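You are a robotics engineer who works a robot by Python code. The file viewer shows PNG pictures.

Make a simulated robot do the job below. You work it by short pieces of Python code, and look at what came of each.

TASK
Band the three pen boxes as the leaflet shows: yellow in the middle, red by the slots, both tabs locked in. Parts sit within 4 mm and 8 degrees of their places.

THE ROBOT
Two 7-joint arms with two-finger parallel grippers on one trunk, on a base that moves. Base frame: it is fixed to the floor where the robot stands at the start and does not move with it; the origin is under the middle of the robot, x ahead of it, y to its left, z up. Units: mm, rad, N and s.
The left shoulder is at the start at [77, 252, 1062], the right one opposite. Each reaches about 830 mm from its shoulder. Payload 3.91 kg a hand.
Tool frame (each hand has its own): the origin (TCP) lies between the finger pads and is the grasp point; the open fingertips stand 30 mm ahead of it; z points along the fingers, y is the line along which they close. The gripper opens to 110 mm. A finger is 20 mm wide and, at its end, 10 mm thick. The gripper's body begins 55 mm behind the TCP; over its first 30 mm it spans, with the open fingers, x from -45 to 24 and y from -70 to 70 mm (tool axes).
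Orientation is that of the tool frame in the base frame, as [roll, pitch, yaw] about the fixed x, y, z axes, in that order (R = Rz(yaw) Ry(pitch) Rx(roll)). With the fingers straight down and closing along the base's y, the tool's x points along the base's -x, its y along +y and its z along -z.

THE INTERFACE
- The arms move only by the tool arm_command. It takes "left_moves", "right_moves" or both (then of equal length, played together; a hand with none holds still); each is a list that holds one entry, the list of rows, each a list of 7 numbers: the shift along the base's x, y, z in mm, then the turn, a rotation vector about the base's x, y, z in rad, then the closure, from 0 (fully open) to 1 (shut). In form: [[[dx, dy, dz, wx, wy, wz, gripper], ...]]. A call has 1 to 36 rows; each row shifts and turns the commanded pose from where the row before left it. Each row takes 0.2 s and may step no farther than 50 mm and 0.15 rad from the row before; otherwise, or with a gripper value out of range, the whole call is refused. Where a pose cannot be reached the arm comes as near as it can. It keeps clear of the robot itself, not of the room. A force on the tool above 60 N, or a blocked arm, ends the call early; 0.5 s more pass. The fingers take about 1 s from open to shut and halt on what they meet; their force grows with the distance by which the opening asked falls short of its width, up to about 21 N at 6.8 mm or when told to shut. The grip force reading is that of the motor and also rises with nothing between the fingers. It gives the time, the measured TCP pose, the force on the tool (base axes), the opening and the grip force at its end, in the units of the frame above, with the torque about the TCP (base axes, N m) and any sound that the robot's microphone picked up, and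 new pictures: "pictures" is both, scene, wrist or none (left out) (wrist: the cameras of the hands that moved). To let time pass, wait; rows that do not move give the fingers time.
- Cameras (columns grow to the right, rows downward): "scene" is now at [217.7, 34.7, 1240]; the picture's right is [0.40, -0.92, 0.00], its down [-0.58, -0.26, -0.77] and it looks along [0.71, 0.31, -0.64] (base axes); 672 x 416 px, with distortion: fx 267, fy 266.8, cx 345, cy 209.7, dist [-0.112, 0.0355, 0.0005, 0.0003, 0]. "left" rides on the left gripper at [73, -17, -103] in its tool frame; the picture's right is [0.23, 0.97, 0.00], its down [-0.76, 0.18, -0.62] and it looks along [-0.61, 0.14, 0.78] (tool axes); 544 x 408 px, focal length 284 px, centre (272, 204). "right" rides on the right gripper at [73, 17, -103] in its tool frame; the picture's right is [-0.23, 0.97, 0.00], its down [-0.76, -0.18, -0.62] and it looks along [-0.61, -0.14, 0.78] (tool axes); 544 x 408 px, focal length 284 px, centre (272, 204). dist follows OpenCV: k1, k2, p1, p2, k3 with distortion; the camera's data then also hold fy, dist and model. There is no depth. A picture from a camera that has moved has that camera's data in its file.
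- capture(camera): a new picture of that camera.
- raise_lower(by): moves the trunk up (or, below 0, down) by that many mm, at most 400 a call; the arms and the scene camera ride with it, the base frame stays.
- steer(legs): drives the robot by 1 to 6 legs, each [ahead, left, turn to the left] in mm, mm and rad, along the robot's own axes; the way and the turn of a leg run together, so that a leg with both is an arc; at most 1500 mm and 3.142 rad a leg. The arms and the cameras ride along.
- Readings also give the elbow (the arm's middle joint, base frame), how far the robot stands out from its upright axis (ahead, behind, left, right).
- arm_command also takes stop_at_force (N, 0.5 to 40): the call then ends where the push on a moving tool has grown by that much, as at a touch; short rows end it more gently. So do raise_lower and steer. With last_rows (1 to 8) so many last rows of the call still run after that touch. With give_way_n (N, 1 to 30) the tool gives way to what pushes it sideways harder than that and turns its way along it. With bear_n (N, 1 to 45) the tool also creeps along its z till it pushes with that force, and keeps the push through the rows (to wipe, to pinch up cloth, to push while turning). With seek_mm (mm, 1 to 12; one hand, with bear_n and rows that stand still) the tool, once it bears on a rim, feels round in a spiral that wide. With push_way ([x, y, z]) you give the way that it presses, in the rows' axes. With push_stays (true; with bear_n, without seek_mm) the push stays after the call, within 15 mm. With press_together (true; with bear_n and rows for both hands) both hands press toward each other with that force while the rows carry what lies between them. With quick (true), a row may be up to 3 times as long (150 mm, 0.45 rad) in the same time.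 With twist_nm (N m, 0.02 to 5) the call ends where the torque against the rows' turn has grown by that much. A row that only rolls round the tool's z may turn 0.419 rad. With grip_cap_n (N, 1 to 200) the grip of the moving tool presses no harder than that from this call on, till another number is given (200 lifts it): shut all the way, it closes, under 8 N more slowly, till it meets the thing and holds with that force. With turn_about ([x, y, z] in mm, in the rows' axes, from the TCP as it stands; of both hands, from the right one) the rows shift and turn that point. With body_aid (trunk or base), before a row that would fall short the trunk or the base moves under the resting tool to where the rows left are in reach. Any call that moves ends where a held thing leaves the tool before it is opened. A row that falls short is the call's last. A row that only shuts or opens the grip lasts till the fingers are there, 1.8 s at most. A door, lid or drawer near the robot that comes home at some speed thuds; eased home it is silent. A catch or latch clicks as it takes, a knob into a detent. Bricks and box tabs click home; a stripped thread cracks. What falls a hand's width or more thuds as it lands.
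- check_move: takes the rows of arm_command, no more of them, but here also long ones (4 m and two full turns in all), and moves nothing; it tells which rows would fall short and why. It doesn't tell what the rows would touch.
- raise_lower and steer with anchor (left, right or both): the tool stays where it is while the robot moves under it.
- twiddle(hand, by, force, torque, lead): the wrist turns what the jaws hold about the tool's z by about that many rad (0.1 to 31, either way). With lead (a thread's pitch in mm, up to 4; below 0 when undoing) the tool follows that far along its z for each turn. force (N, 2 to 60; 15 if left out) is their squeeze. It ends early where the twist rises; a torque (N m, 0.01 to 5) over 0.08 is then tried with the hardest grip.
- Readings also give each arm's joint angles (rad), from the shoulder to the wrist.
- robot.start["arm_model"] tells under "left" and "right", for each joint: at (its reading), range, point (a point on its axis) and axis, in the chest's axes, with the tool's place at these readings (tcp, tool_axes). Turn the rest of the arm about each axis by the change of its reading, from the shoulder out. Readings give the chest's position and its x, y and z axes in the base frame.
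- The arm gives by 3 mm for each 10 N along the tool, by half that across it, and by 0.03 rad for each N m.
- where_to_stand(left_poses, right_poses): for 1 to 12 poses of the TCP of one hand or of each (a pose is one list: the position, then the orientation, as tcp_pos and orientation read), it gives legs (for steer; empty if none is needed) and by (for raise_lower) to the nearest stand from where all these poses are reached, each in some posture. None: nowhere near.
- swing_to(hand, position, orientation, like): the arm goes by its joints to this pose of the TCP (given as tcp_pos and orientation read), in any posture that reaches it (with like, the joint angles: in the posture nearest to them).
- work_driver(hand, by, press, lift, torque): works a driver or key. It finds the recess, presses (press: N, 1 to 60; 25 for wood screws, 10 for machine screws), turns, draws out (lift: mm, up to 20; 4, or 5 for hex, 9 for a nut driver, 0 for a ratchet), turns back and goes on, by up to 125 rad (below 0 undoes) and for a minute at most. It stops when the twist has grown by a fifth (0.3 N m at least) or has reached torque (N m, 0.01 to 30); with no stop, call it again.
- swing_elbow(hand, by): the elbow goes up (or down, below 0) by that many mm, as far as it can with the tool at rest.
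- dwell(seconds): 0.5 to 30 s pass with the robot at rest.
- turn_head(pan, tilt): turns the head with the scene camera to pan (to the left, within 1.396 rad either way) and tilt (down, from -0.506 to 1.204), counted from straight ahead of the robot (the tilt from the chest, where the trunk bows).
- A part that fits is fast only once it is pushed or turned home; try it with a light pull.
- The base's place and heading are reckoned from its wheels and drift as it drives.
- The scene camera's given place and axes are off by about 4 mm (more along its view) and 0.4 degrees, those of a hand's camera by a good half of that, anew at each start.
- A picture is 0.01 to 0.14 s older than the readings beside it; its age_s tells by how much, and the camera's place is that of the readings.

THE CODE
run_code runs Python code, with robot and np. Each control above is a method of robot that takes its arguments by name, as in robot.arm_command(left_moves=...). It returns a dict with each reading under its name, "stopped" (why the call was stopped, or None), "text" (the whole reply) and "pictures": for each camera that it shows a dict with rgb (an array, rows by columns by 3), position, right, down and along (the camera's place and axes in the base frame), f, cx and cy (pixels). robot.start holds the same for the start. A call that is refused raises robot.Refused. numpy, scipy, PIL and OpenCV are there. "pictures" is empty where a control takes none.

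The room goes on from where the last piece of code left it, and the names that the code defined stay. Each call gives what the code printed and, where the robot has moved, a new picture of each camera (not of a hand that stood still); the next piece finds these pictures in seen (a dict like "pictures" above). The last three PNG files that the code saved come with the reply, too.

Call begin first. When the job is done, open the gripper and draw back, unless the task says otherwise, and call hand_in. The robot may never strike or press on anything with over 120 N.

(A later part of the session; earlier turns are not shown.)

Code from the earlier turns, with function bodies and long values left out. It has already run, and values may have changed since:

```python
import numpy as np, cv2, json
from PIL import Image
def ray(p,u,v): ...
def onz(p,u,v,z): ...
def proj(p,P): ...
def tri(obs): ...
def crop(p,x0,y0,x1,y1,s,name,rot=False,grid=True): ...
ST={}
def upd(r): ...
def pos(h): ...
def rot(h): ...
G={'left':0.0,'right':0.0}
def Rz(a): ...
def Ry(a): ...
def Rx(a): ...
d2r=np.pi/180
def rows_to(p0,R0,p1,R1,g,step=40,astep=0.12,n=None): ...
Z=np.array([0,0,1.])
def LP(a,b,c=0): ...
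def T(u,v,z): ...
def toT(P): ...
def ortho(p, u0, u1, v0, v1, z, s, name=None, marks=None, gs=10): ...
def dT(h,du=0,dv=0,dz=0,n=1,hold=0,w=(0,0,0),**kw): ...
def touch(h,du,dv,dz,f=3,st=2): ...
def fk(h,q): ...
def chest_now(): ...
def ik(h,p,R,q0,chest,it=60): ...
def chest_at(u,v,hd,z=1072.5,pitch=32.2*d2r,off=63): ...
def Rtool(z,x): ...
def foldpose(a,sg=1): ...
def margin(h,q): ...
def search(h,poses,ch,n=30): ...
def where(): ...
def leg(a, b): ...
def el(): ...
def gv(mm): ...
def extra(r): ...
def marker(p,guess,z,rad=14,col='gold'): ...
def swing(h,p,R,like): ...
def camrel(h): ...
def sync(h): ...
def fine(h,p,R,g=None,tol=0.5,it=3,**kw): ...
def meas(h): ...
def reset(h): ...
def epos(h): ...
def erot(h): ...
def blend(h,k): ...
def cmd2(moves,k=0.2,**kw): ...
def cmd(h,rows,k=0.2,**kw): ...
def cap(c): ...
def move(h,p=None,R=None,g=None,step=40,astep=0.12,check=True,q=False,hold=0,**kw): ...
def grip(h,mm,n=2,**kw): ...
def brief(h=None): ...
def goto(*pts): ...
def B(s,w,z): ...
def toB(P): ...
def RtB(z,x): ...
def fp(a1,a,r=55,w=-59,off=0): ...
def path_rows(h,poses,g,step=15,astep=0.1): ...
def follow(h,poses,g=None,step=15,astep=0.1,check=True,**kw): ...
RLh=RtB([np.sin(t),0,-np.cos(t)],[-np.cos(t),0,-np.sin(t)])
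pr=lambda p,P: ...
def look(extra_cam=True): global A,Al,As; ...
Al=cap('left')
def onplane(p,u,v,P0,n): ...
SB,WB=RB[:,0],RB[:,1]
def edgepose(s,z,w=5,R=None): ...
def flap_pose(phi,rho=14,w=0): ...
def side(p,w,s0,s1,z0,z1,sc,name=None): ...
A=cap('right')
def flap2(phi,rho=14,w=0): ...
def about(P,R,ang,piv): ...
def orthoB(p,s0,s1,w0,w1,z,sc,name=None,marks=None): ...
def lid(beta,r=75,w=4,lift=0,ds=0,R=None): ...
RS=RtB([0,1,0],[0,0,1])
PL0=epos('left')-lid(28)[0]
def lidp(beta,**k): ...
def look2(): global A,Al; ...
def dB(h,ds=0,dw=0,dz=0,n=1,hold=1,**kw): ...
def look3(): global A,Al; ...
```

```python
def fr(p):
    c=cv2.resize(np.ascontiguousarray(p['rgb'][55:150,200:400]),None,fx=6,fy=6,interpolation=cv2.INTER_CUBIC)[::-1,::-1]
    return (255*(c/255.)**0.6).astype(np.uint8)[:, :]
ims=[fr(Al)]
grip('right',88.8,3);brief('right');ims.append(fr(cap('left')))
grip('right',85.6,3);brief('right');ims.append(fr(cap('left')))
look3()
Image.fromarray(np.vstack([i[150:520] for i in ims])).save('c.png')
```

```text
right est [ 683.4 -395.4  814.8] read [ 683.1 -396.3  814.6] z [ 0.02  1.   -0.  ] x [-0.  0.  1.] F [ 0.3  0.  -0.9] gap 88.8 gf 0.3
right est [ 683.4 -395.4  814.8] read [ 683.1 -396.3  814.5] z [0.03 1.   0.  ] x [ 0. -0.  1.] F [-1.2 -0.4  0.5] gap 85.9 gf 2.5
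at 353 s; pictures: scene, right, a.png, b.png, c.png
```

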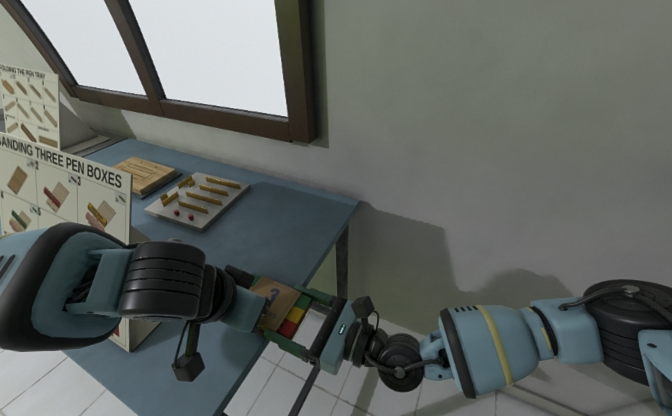

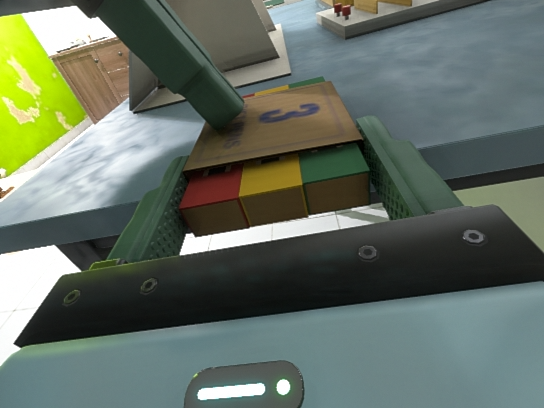

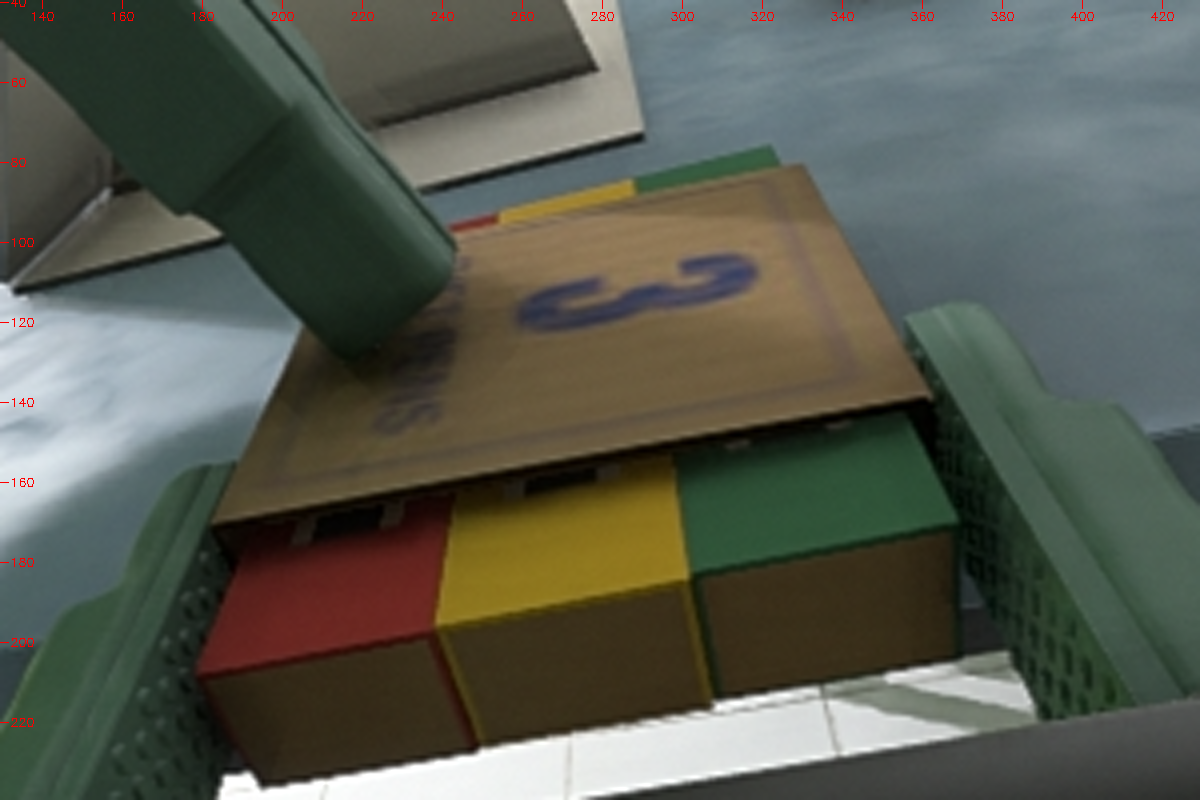

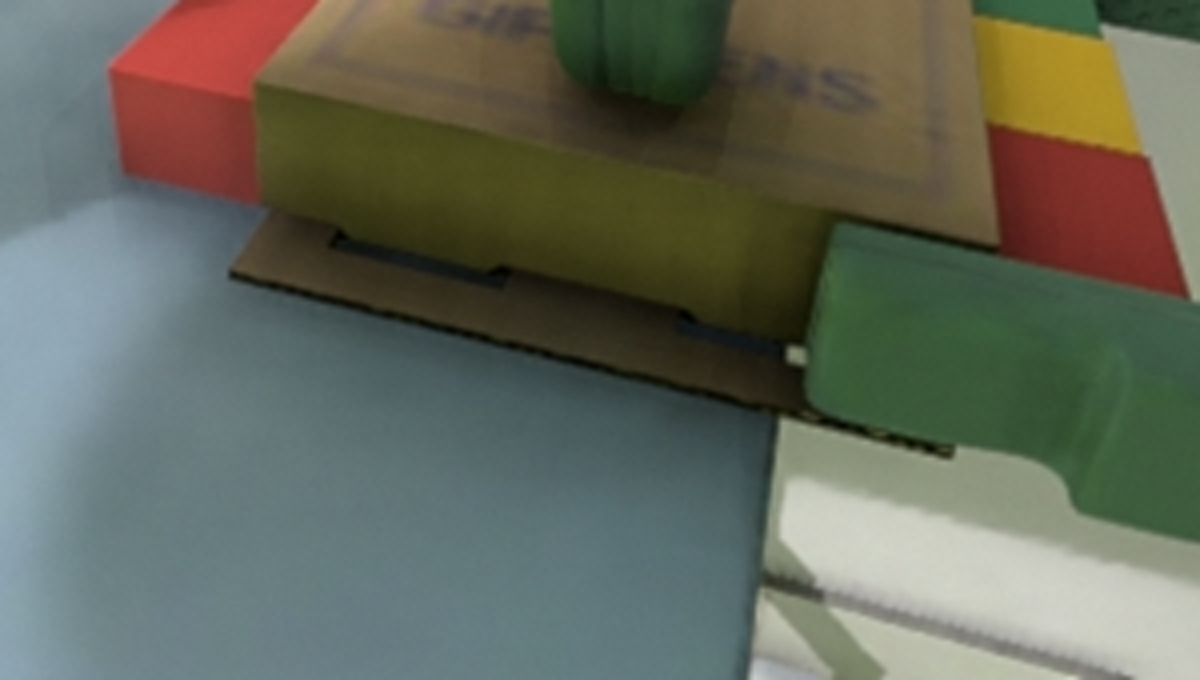

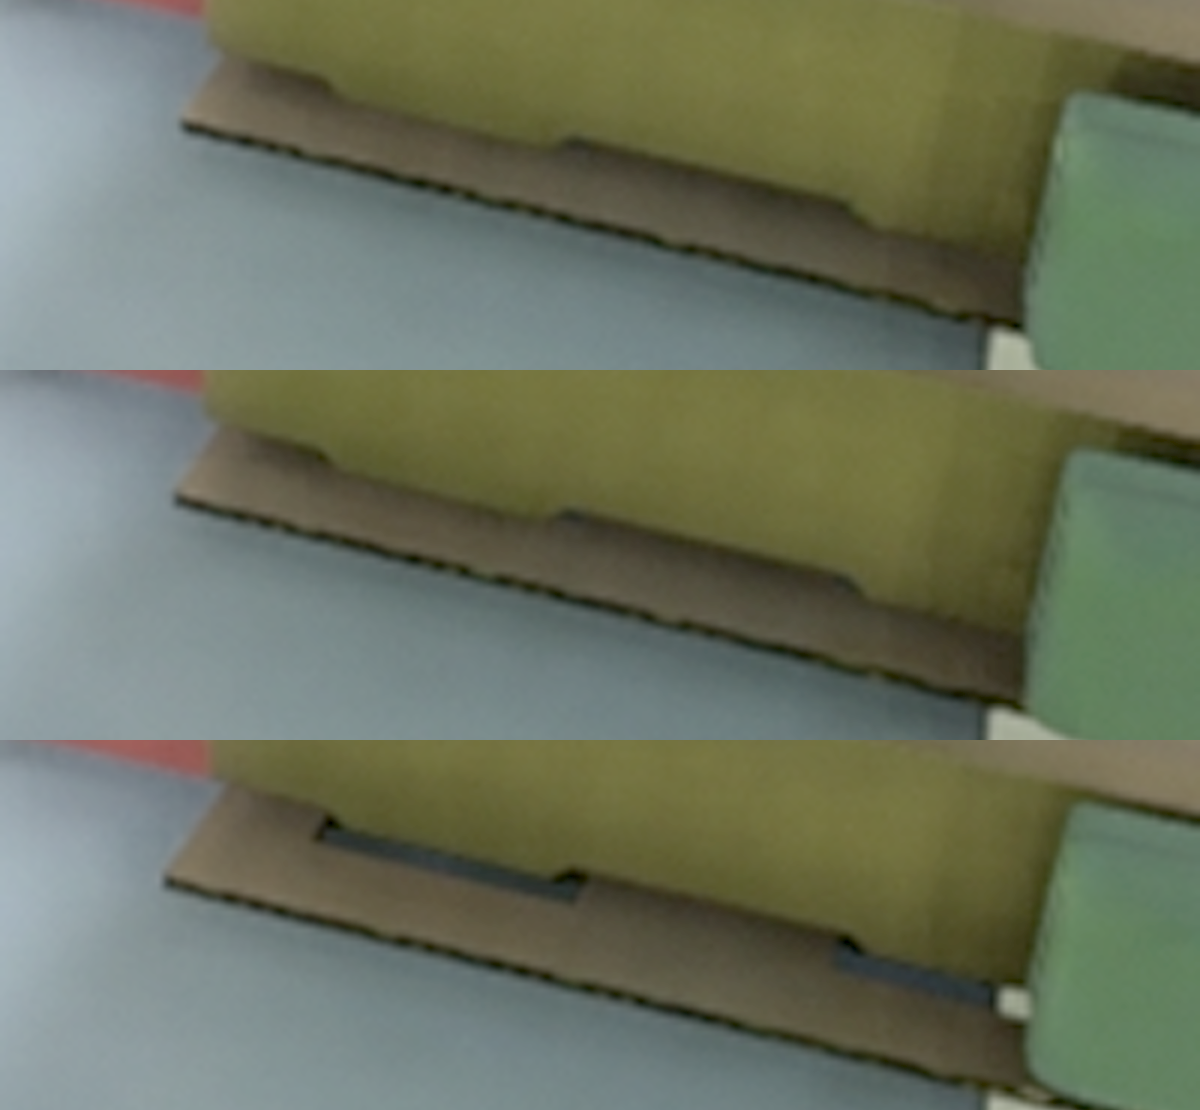

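```python
for i in range(6):
    r=dB('left',dz=-1.0,n=1,hold=3,k=0)
    if toT(ST['left_force'])[2]>9: break
brief('right')
look3();Image.fromarray(fr(Al)).save('c.png')
```

```text
left est [ 649.9 -339.2  855.4] read [ 651.3 -340.3  856.2] z [ 0.42 -0.01 -0.91] x [-0.91  0.02 -0.42] F [ 0.1 -0.7  1.9] gap 0.0 gf 16.2
  >> heard: click, click
left est [ 649.9 -339.2  854.4] read [ 651.3 -339.8  854.9] z [ 0.42 -0.01 -0.91] x [-0.91  0.02 -0.42] F [ 0.6 -0.1  2.7] gap 0.0 gf 16.3
left est [ 649.9 -339.2  853.4] read [ 650.9 -340.   855. ] z [ 0.42 -0.01 -0.91] x [-0.91  0.02 -0.42] F [1.6 0.4 3.4] gap 0.0 gf 16.4
left est [ 649.9 -339.2  852.4] read [ 650.9 -340.   854.9] z [ 0.42 -0.01 -0.91] x [-0.91  0.02 -0.42] F [0.2 0.4 5. ] gap 0.0 gf 17.1
left est [ 649.9 -339.2  851.4] read [ 650.9 -340.   854.8] z [ 0.43 -0.01 -0.9 ] x [-0.9   0.02 -0.43] F [0.3 0.4 8.1] gap 0.0 gf 16.5
left est [ 649.9 -339.2  850.4] read [ 650.8 -340.1  854.7] z [ 0.43 -0.01 -0.9 ] x [-0.9   0.02 -0.43] F [-0.4  1.7 11.3] gap 0.0 gf 16.5
right est [ 683.4 -395.4  814.8] read [ 682.9 -396.3  814.3] z [0.03 1.   0.  ] x [-0. -0.  1.] F [ 1.2  0.4 -1. ] gap 85.9 gf 2.6
at 358 s; pictures: scene, right, a.png, b.png, c.png
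```

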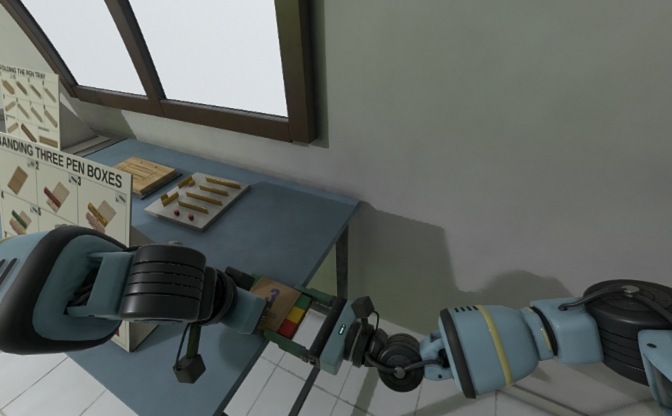

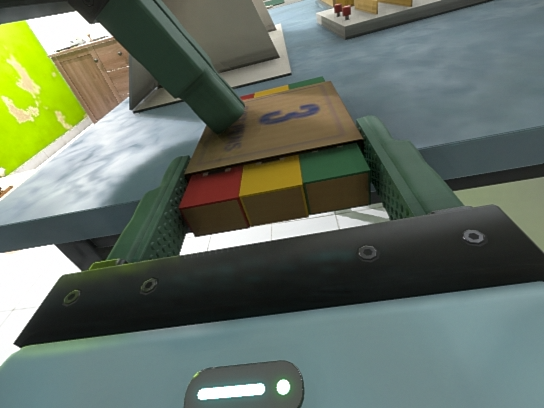

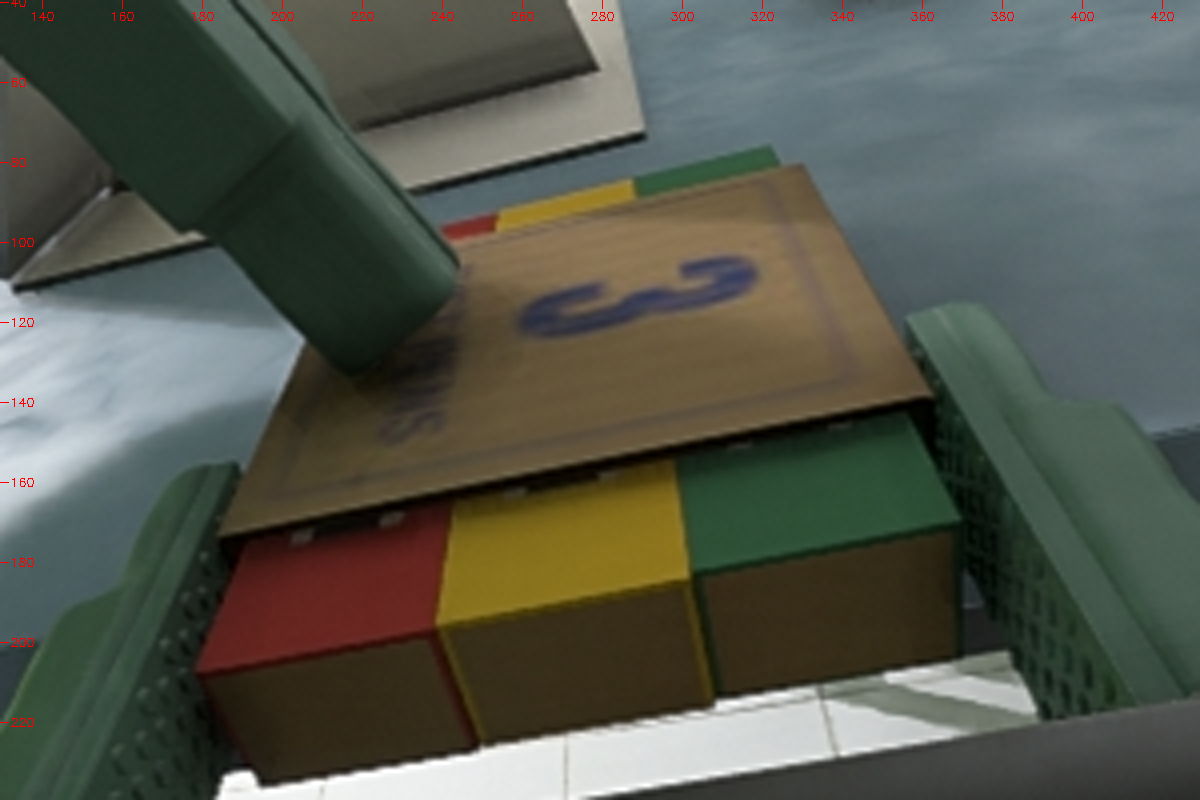

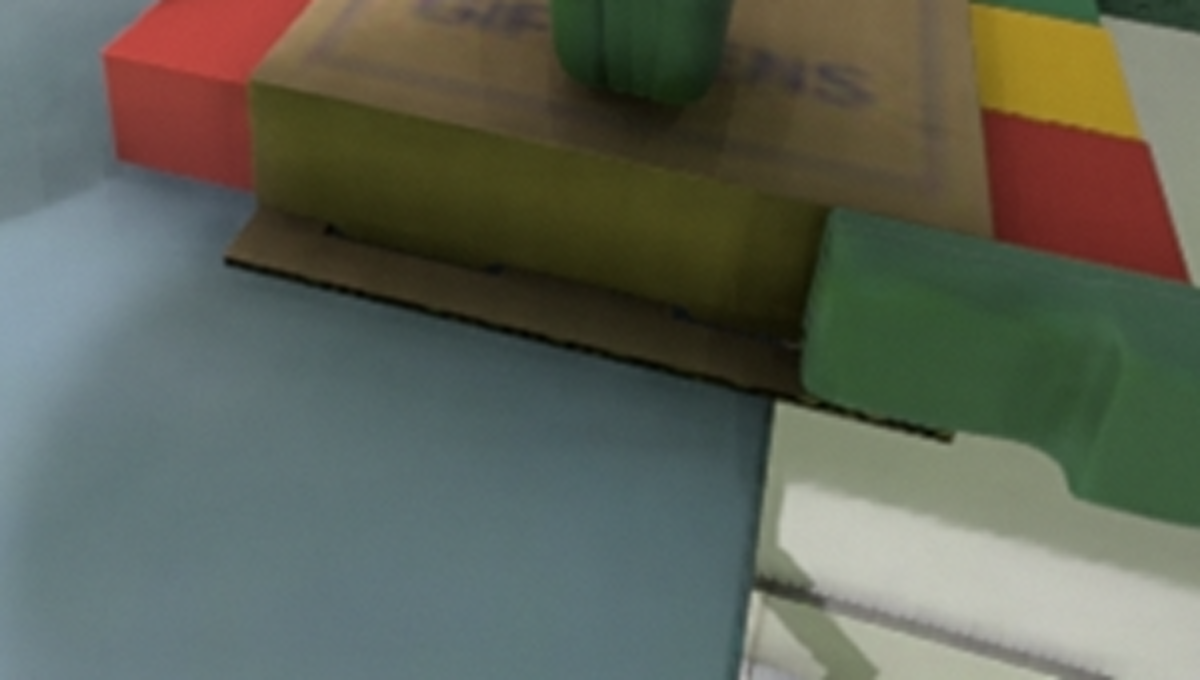

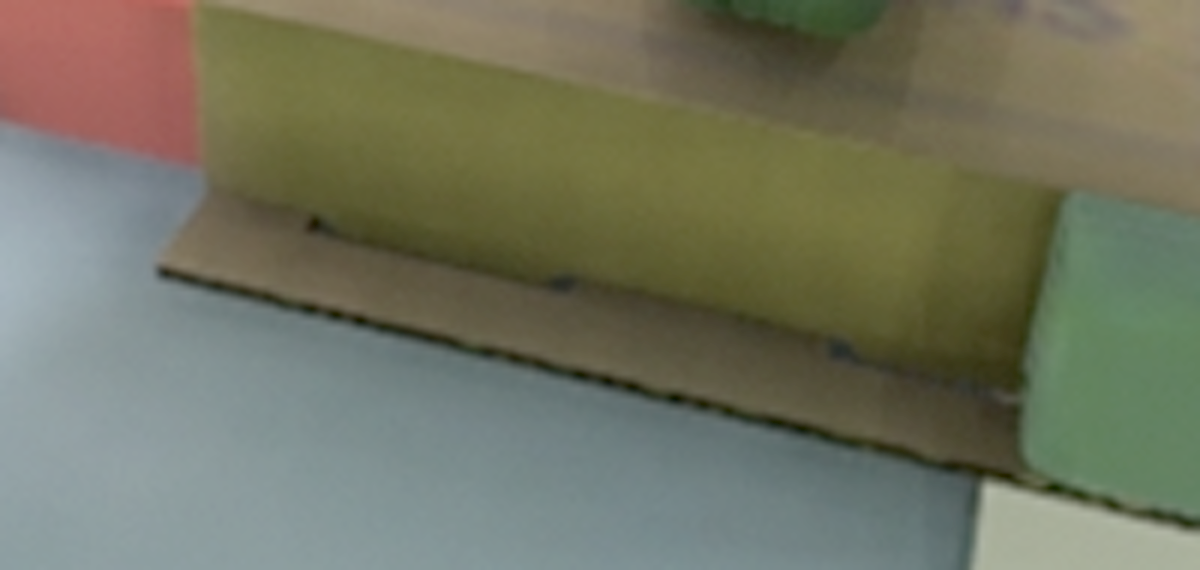

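```python
grip('right',100,2)
dB('left',dz=8,n=6,hold=2,k=0)
upd(robot.dwell(seconds=2))
r=dB('left',dz=8,ds=-3,n=3,hold=2,k=0);brief('right')
look3();Image.fromarray(fr(Al)).save('c.png')
```

```text
left est [ 649.9 -339.2  858.4] read [ 650.4 -340.   857. ] z [ 0.42 -0.01 -0.91] x [-0.91  0.02 -0.42] F [-0.2  0.7 -1.1] gap 0.0 gf 16.8
left est [ 646.9 -339.1  866.4] read [ 647.6 -338.6  865.7] z [ 0.42 -0.01 -0.91] x [-0.91  0.02 -0.42] F [-1.3  0.5  0.1] gap 0.0 gf 16.1
right est [ 683.4 -395.4  814.8] read [ 682.4 -396.9  814. ] z [0.03 1.   0.01] x [-0.   -0.01  1.  ] F [0.6 0.  1.5] gap 100.0 gf 0.1
at 364 s; pictures: scene, right, left, a.png, b.png, c.png
```

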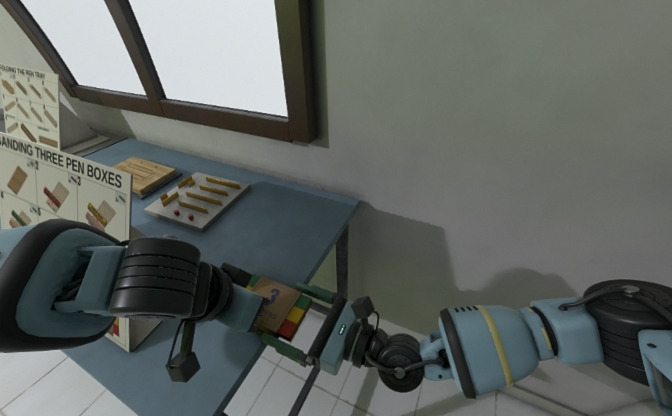

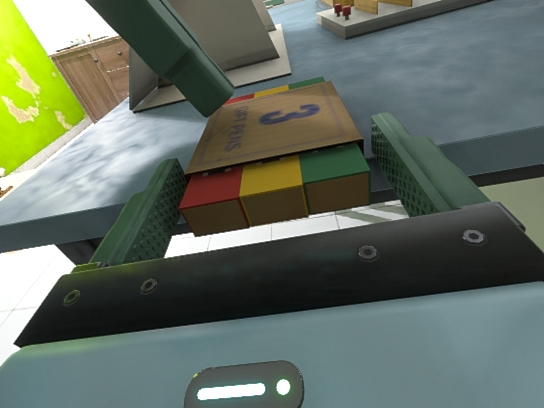

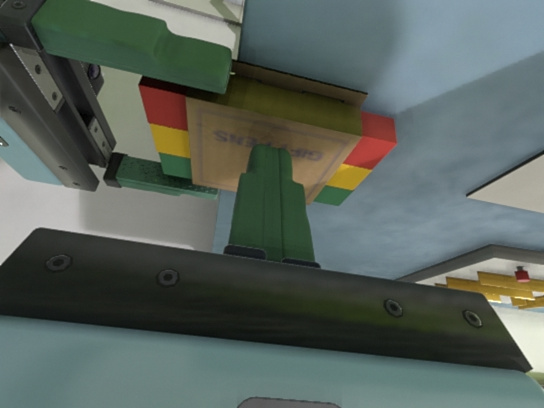

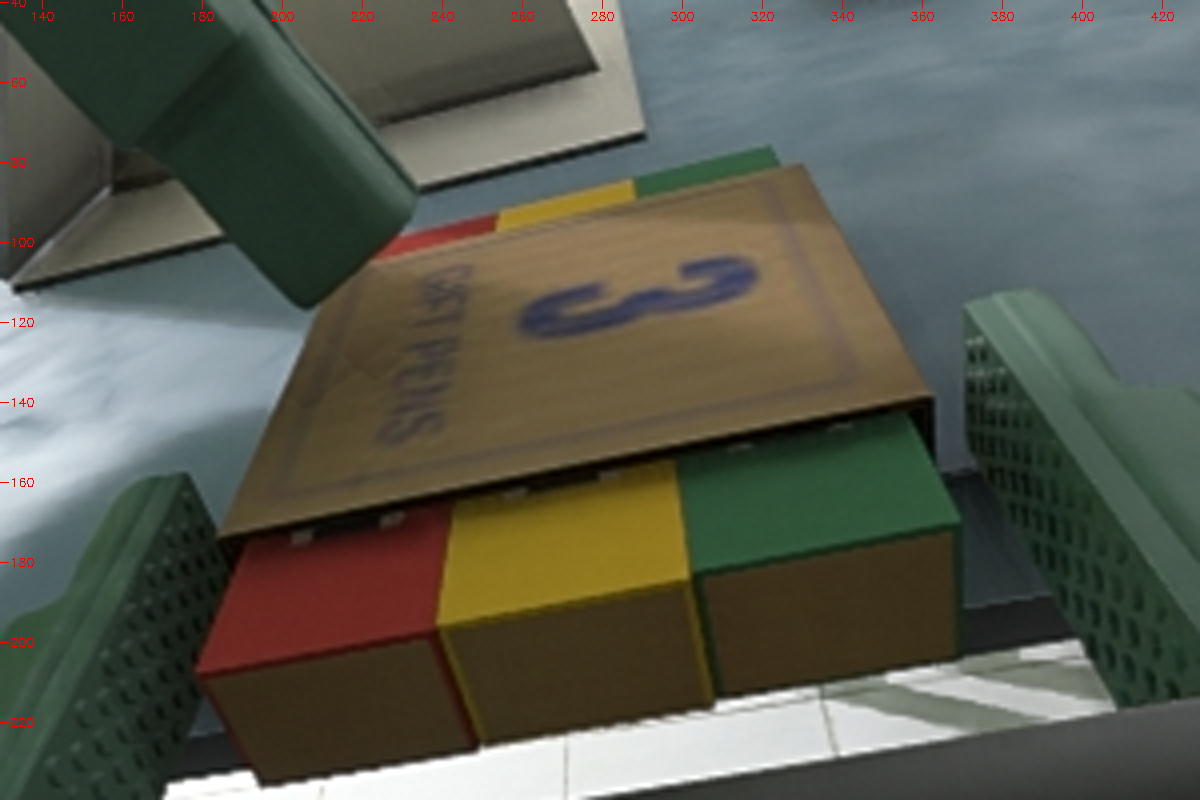

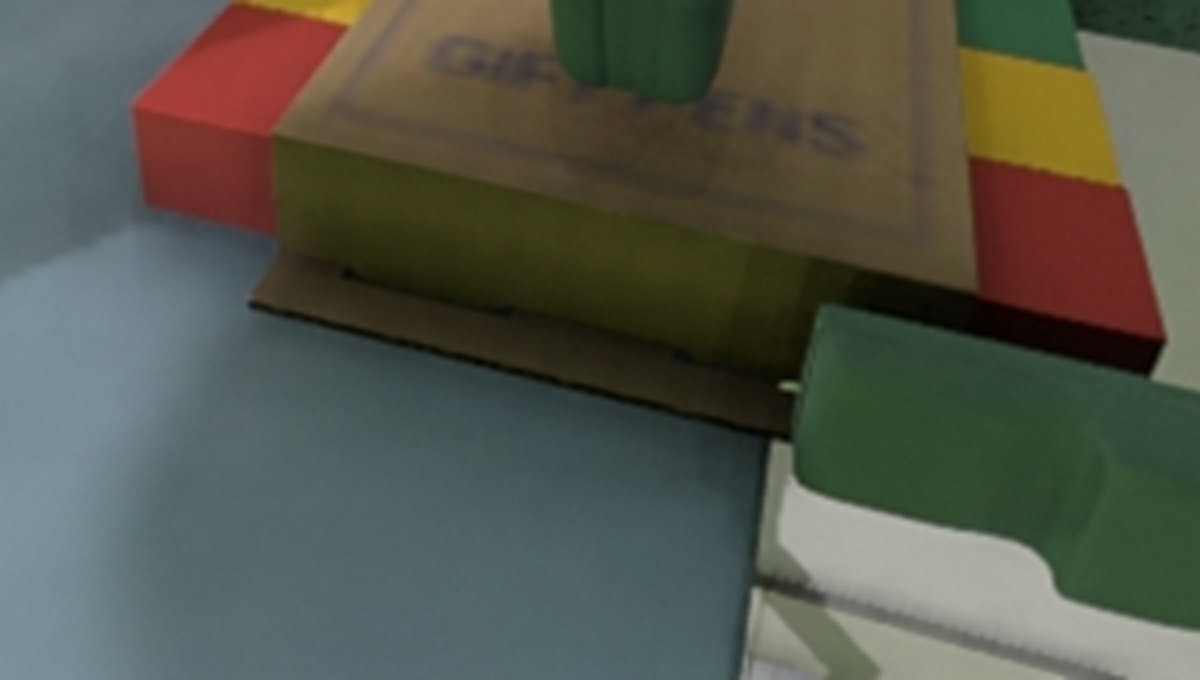

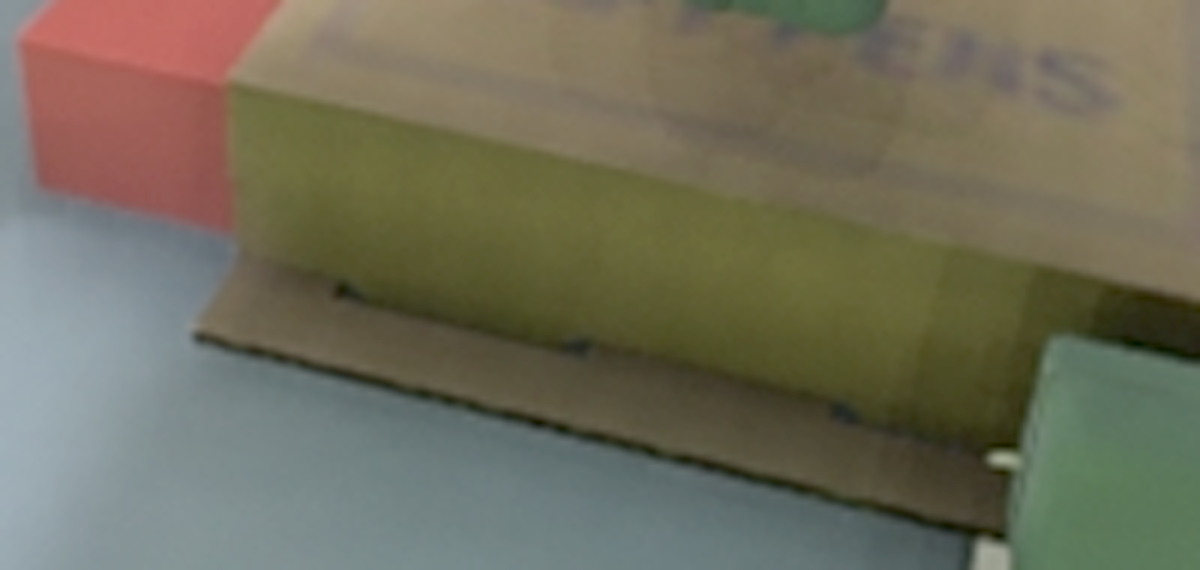

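```python
move('left',B(-110,10,930),RLh,step=15)
grip('right',92);grip('right',88.8);grip('right',85.4,3);brief('right')
dB('right',dw=32,ds=6,n=12,hold=1,k=0,stop_at_force=6)
A=cap('right');crop(A,130,40,430,240,3,'c.png')
dB('right',dw=32,ds=6,n=12,hold=1,k=0,stop_at_force=6)
look3()
```

```text
left est [ 617.2 -331.6  929.6] read [ 617.8 -332.3  929. ] z [ 0.42 -0.01 -0.91] x [-0.91  0.02 -0.42] F [-0.3 -0.8 -0.2] gap 0.0 gf 16.9
right est [ 683.4 -395.4  814.8] read [ 682.5 -395.1  813.9] z [0.03 1.   0.  ] x [-0. -0.  1.] F [ 0.4 -0.5  0.1] gap 86.2 gf 2.2
right est [ 690.2 -363.6  814.8] read [ 689.3 -362.4  816.1] z [0.03 1.   0.  ] x [-0. -0.  1.] F [-0.2  0.   0.4] gap 86.2 gf 1.9
right est [ 697.  -331.8  814.8] read [ 697.1 -332.6  814.5] z [0.03 1.   0.  ] x [-0. -0.  1.] F [0.1 0.1 0.2] gap 86.2 gf 2.5
at 373 s; pictures: scene, right, left, c.png, a.png, b.png
```

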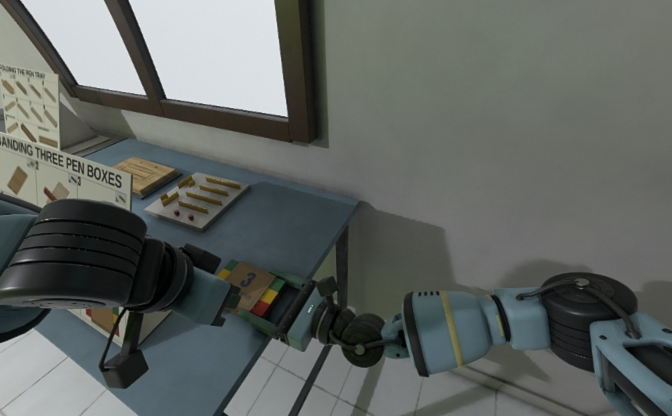

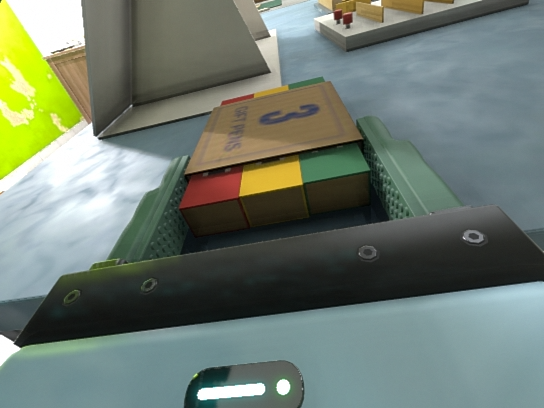

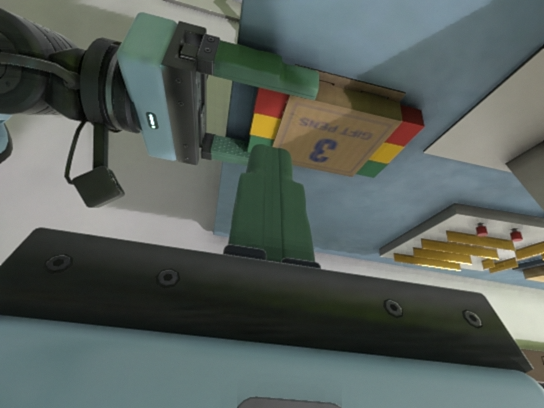

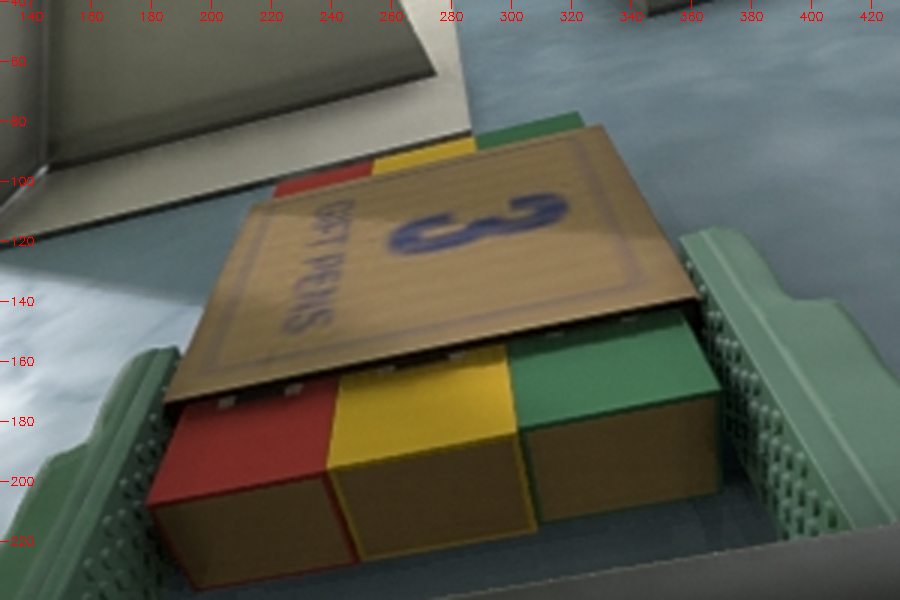

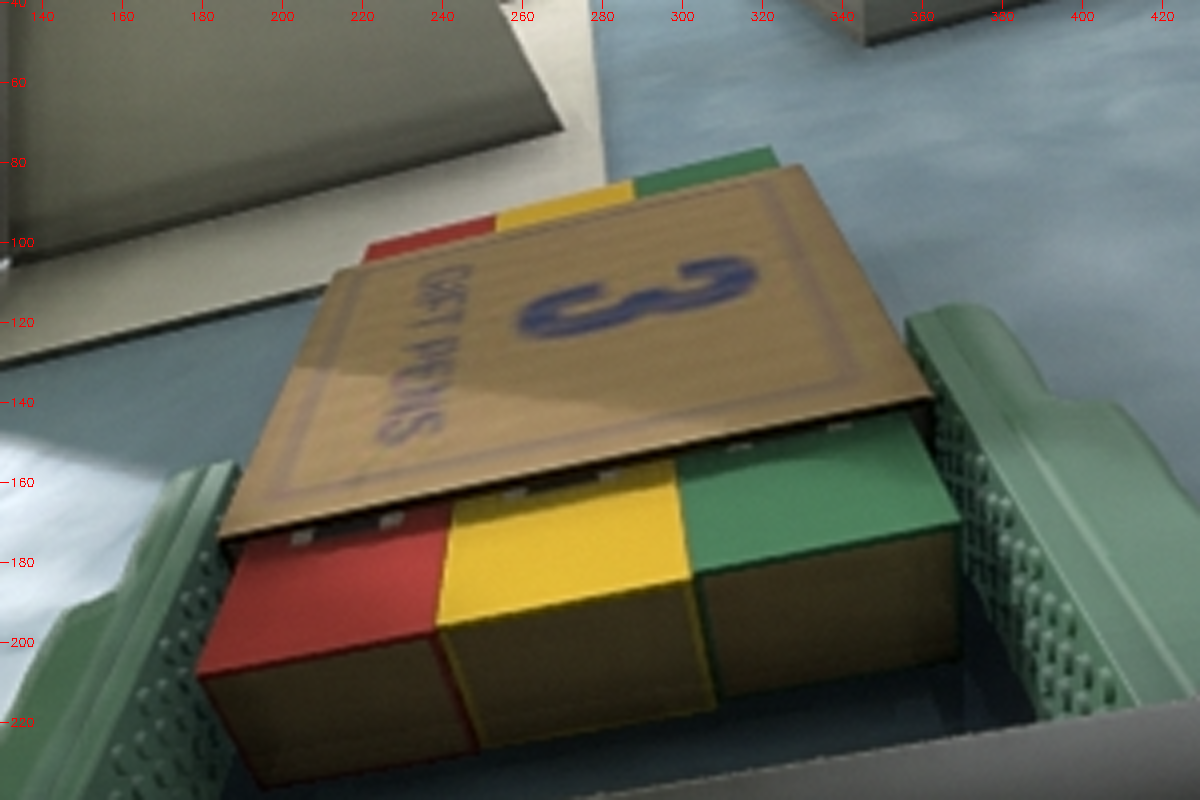

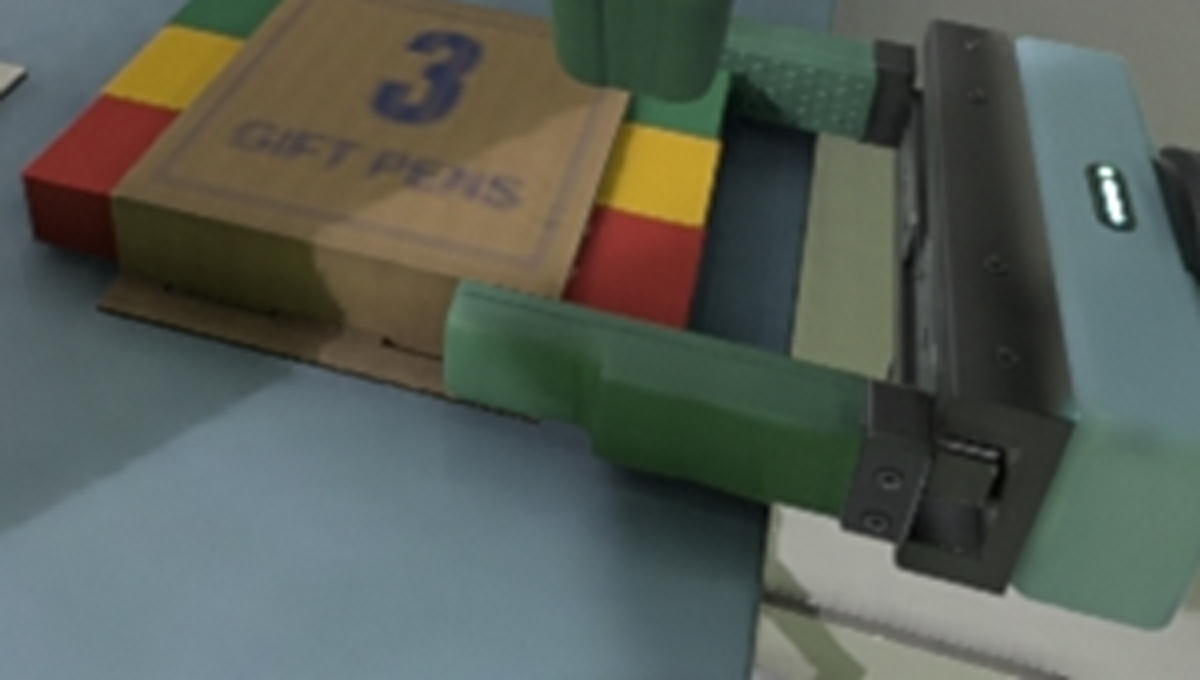

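```python
grip('right',108,3)
dB('right',dz=3,n=1,k=0)
dB('right',dw=-110,dz=10,n=8,hold=1)
A=cap('right');crop(A,150,20,420,200,4,'c.png')
t=12*d2r;Rv=RtB([np.sin(t),0,-np.cos(t)],[-np.cos(t),0,-np.sin(t)])
move('left',B(-60,70,905),Rv,g=0,step=15,hold=4);el()
Al=cap('left')
orthoB(Al,-95,25,-15,145,821.5,6,'a.png');orthoB(Al,-95,-45,-15,145,801.7,7,'b.png')
```

```text
right est [ 697.  -331.8  817.8] read [ 696.7 -331.9  818.5] z [0.03 1.   0.  ] x [-0. -0.  1.] F [-0.1 -0.2  0. ] gap 108.1 gf 0.1
right est [ 694.3 -441.6  827.6] read [ 694.5 -441.5  827.2] z [0.03 1.   0.  ] x [-0. -0.  1.] F [-0.7  0.5  0.5] gap 108.1 gf 0.0
left est [ 668.6 -271.8  904.2] read [ 669.  -270.6  903.1] z [ 0.21 -0.01 -0.98] x [-0.98  0.03 -0.21] F [ 0.1 -0.5 -0.7] gap 109.9 gf 0.0
elbows L [ 395.9   -67.07 1067.7 ] R [ 770.29 -898.29  954.8 ]
at 379 s; pictures: scene, right, left, c.png, a.png, b.png
```

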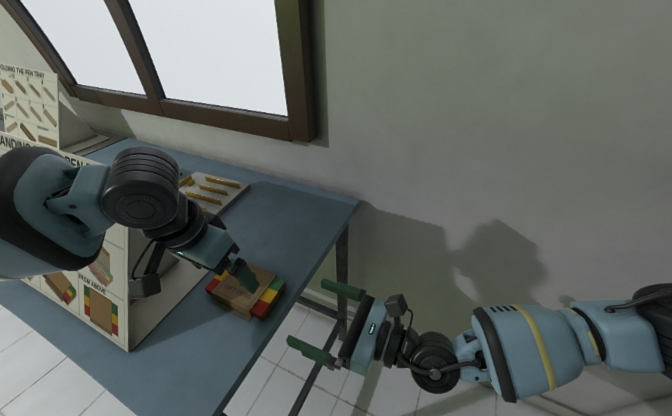

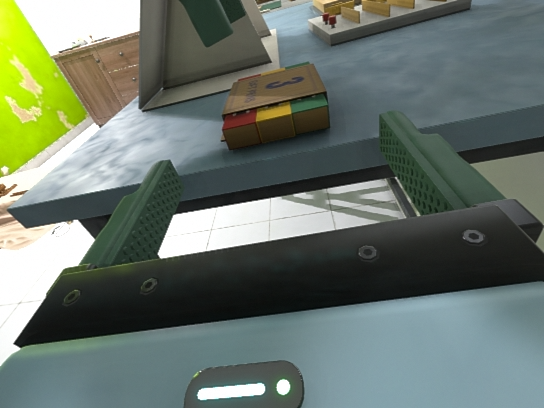

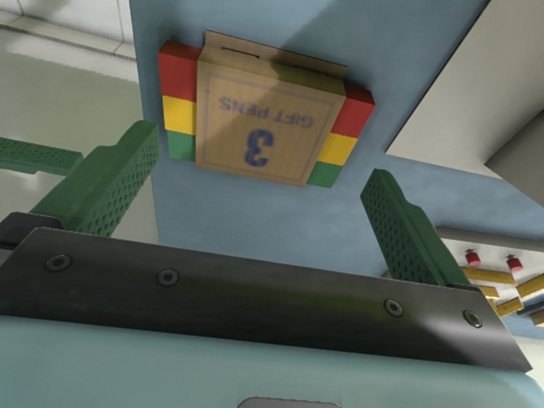

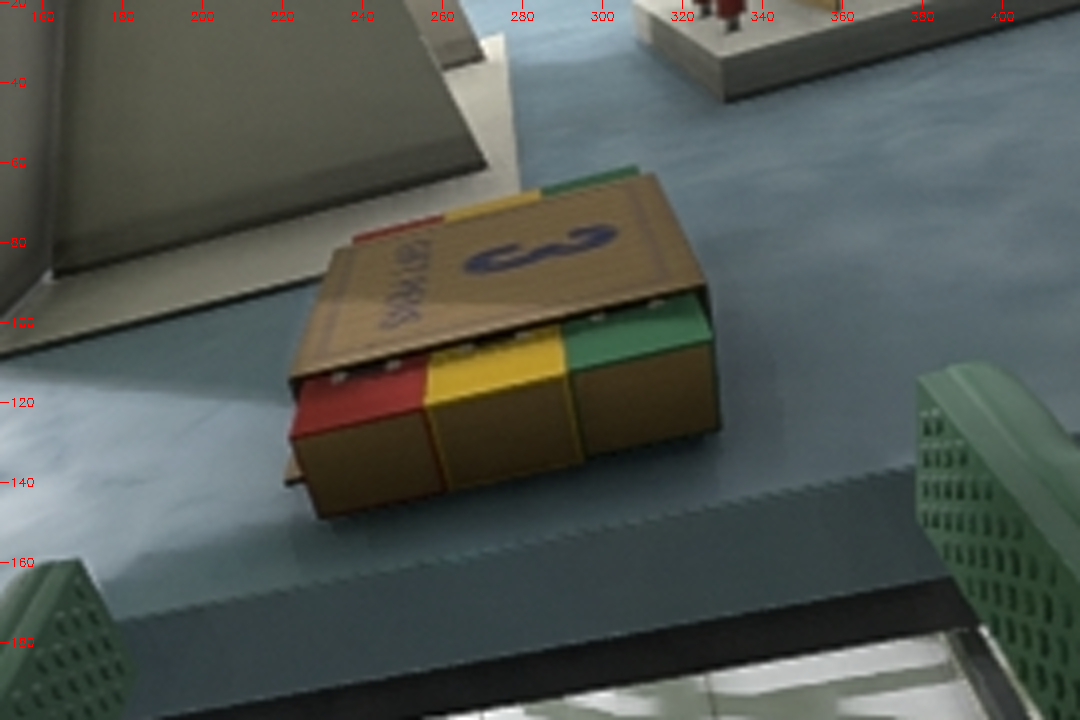

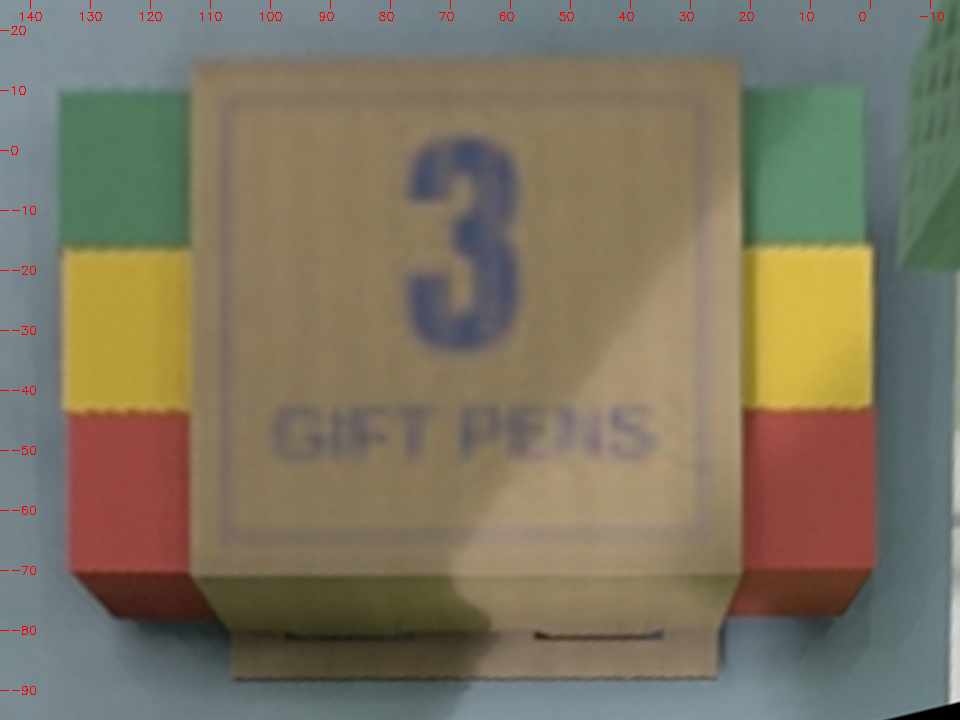

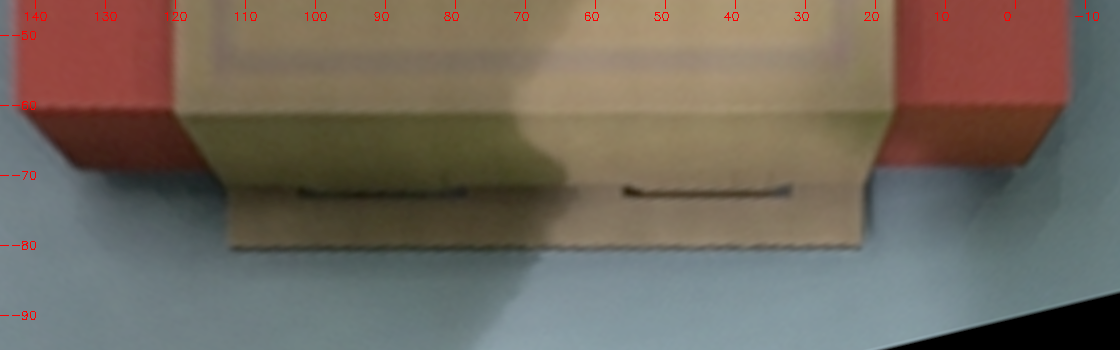

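```python
move('left',B(-100,20,960),RLh,step=20)
move('left',B(-120,30,1080),RLh,step=25);el()
move('right',B(-20,-170,900),RS,g=0,step=20);el()
r=upd(robot.dwell(seconds=8));extra(r)
As=cap('scene');crop(As,0,120,380,400,3,'a.png',grid=False)
Al=cap('left');crop(Al,120,0,460,230,3,'b.png',rot=True);brief()
```

```text
left est [ 626.5 -321.   960.3] read [ 625.8 -320.4  960.8] z [ 0.42 -0.01 -0.91] x [-0.91  0.03 -0.42] F [-0.7  0.6  0.7] gap 109.9 gf 0.2
left est [ 607.4 -310.9 1080.8] read [ 607.6 -310.8 1082.1] z [ 0.41 -0.01 -0.91] x [-0.91  0.03 -0.42] F [ 0.1  0.5 -0.5] gap 109.9 gf 0.2
elbows L [ 368.99  -69.8  1150.6 ] R [ 772.68 -899.83  958.6 ]
right est [ 701.9 -513.5  899.5] read [ 701.5 -513.6  898.7] z [0.03 1.   0.  ] x [-0. -0.  1.] F [-0.3 -0.8 -0.3] gap 108.1 gf 0.1
elbows L [ 366.28  -68.29 1147.3 ] R [ 754.78 -985.88 1011.7 ]
left est [ 607.4 -310.9 1080.8] read [ 607.2 -311.  1082.3] z [ 0.42 -0.01 -0.91] x [-0.91  0.02 -0.42] F [-0.3  1.   0.4] gap 109.9 gf 0.1
right est [ 701.9 -513.5  899.5] read [ 701.5 -513.4  898.6] z [0.03 1.   0.  ] x [-0. -0.  1.] F [-0.1  0.1 -0.2] gap 108.1 gf 0.1
at 392 s; pictures: scene, right, left, a.png, b.png
```

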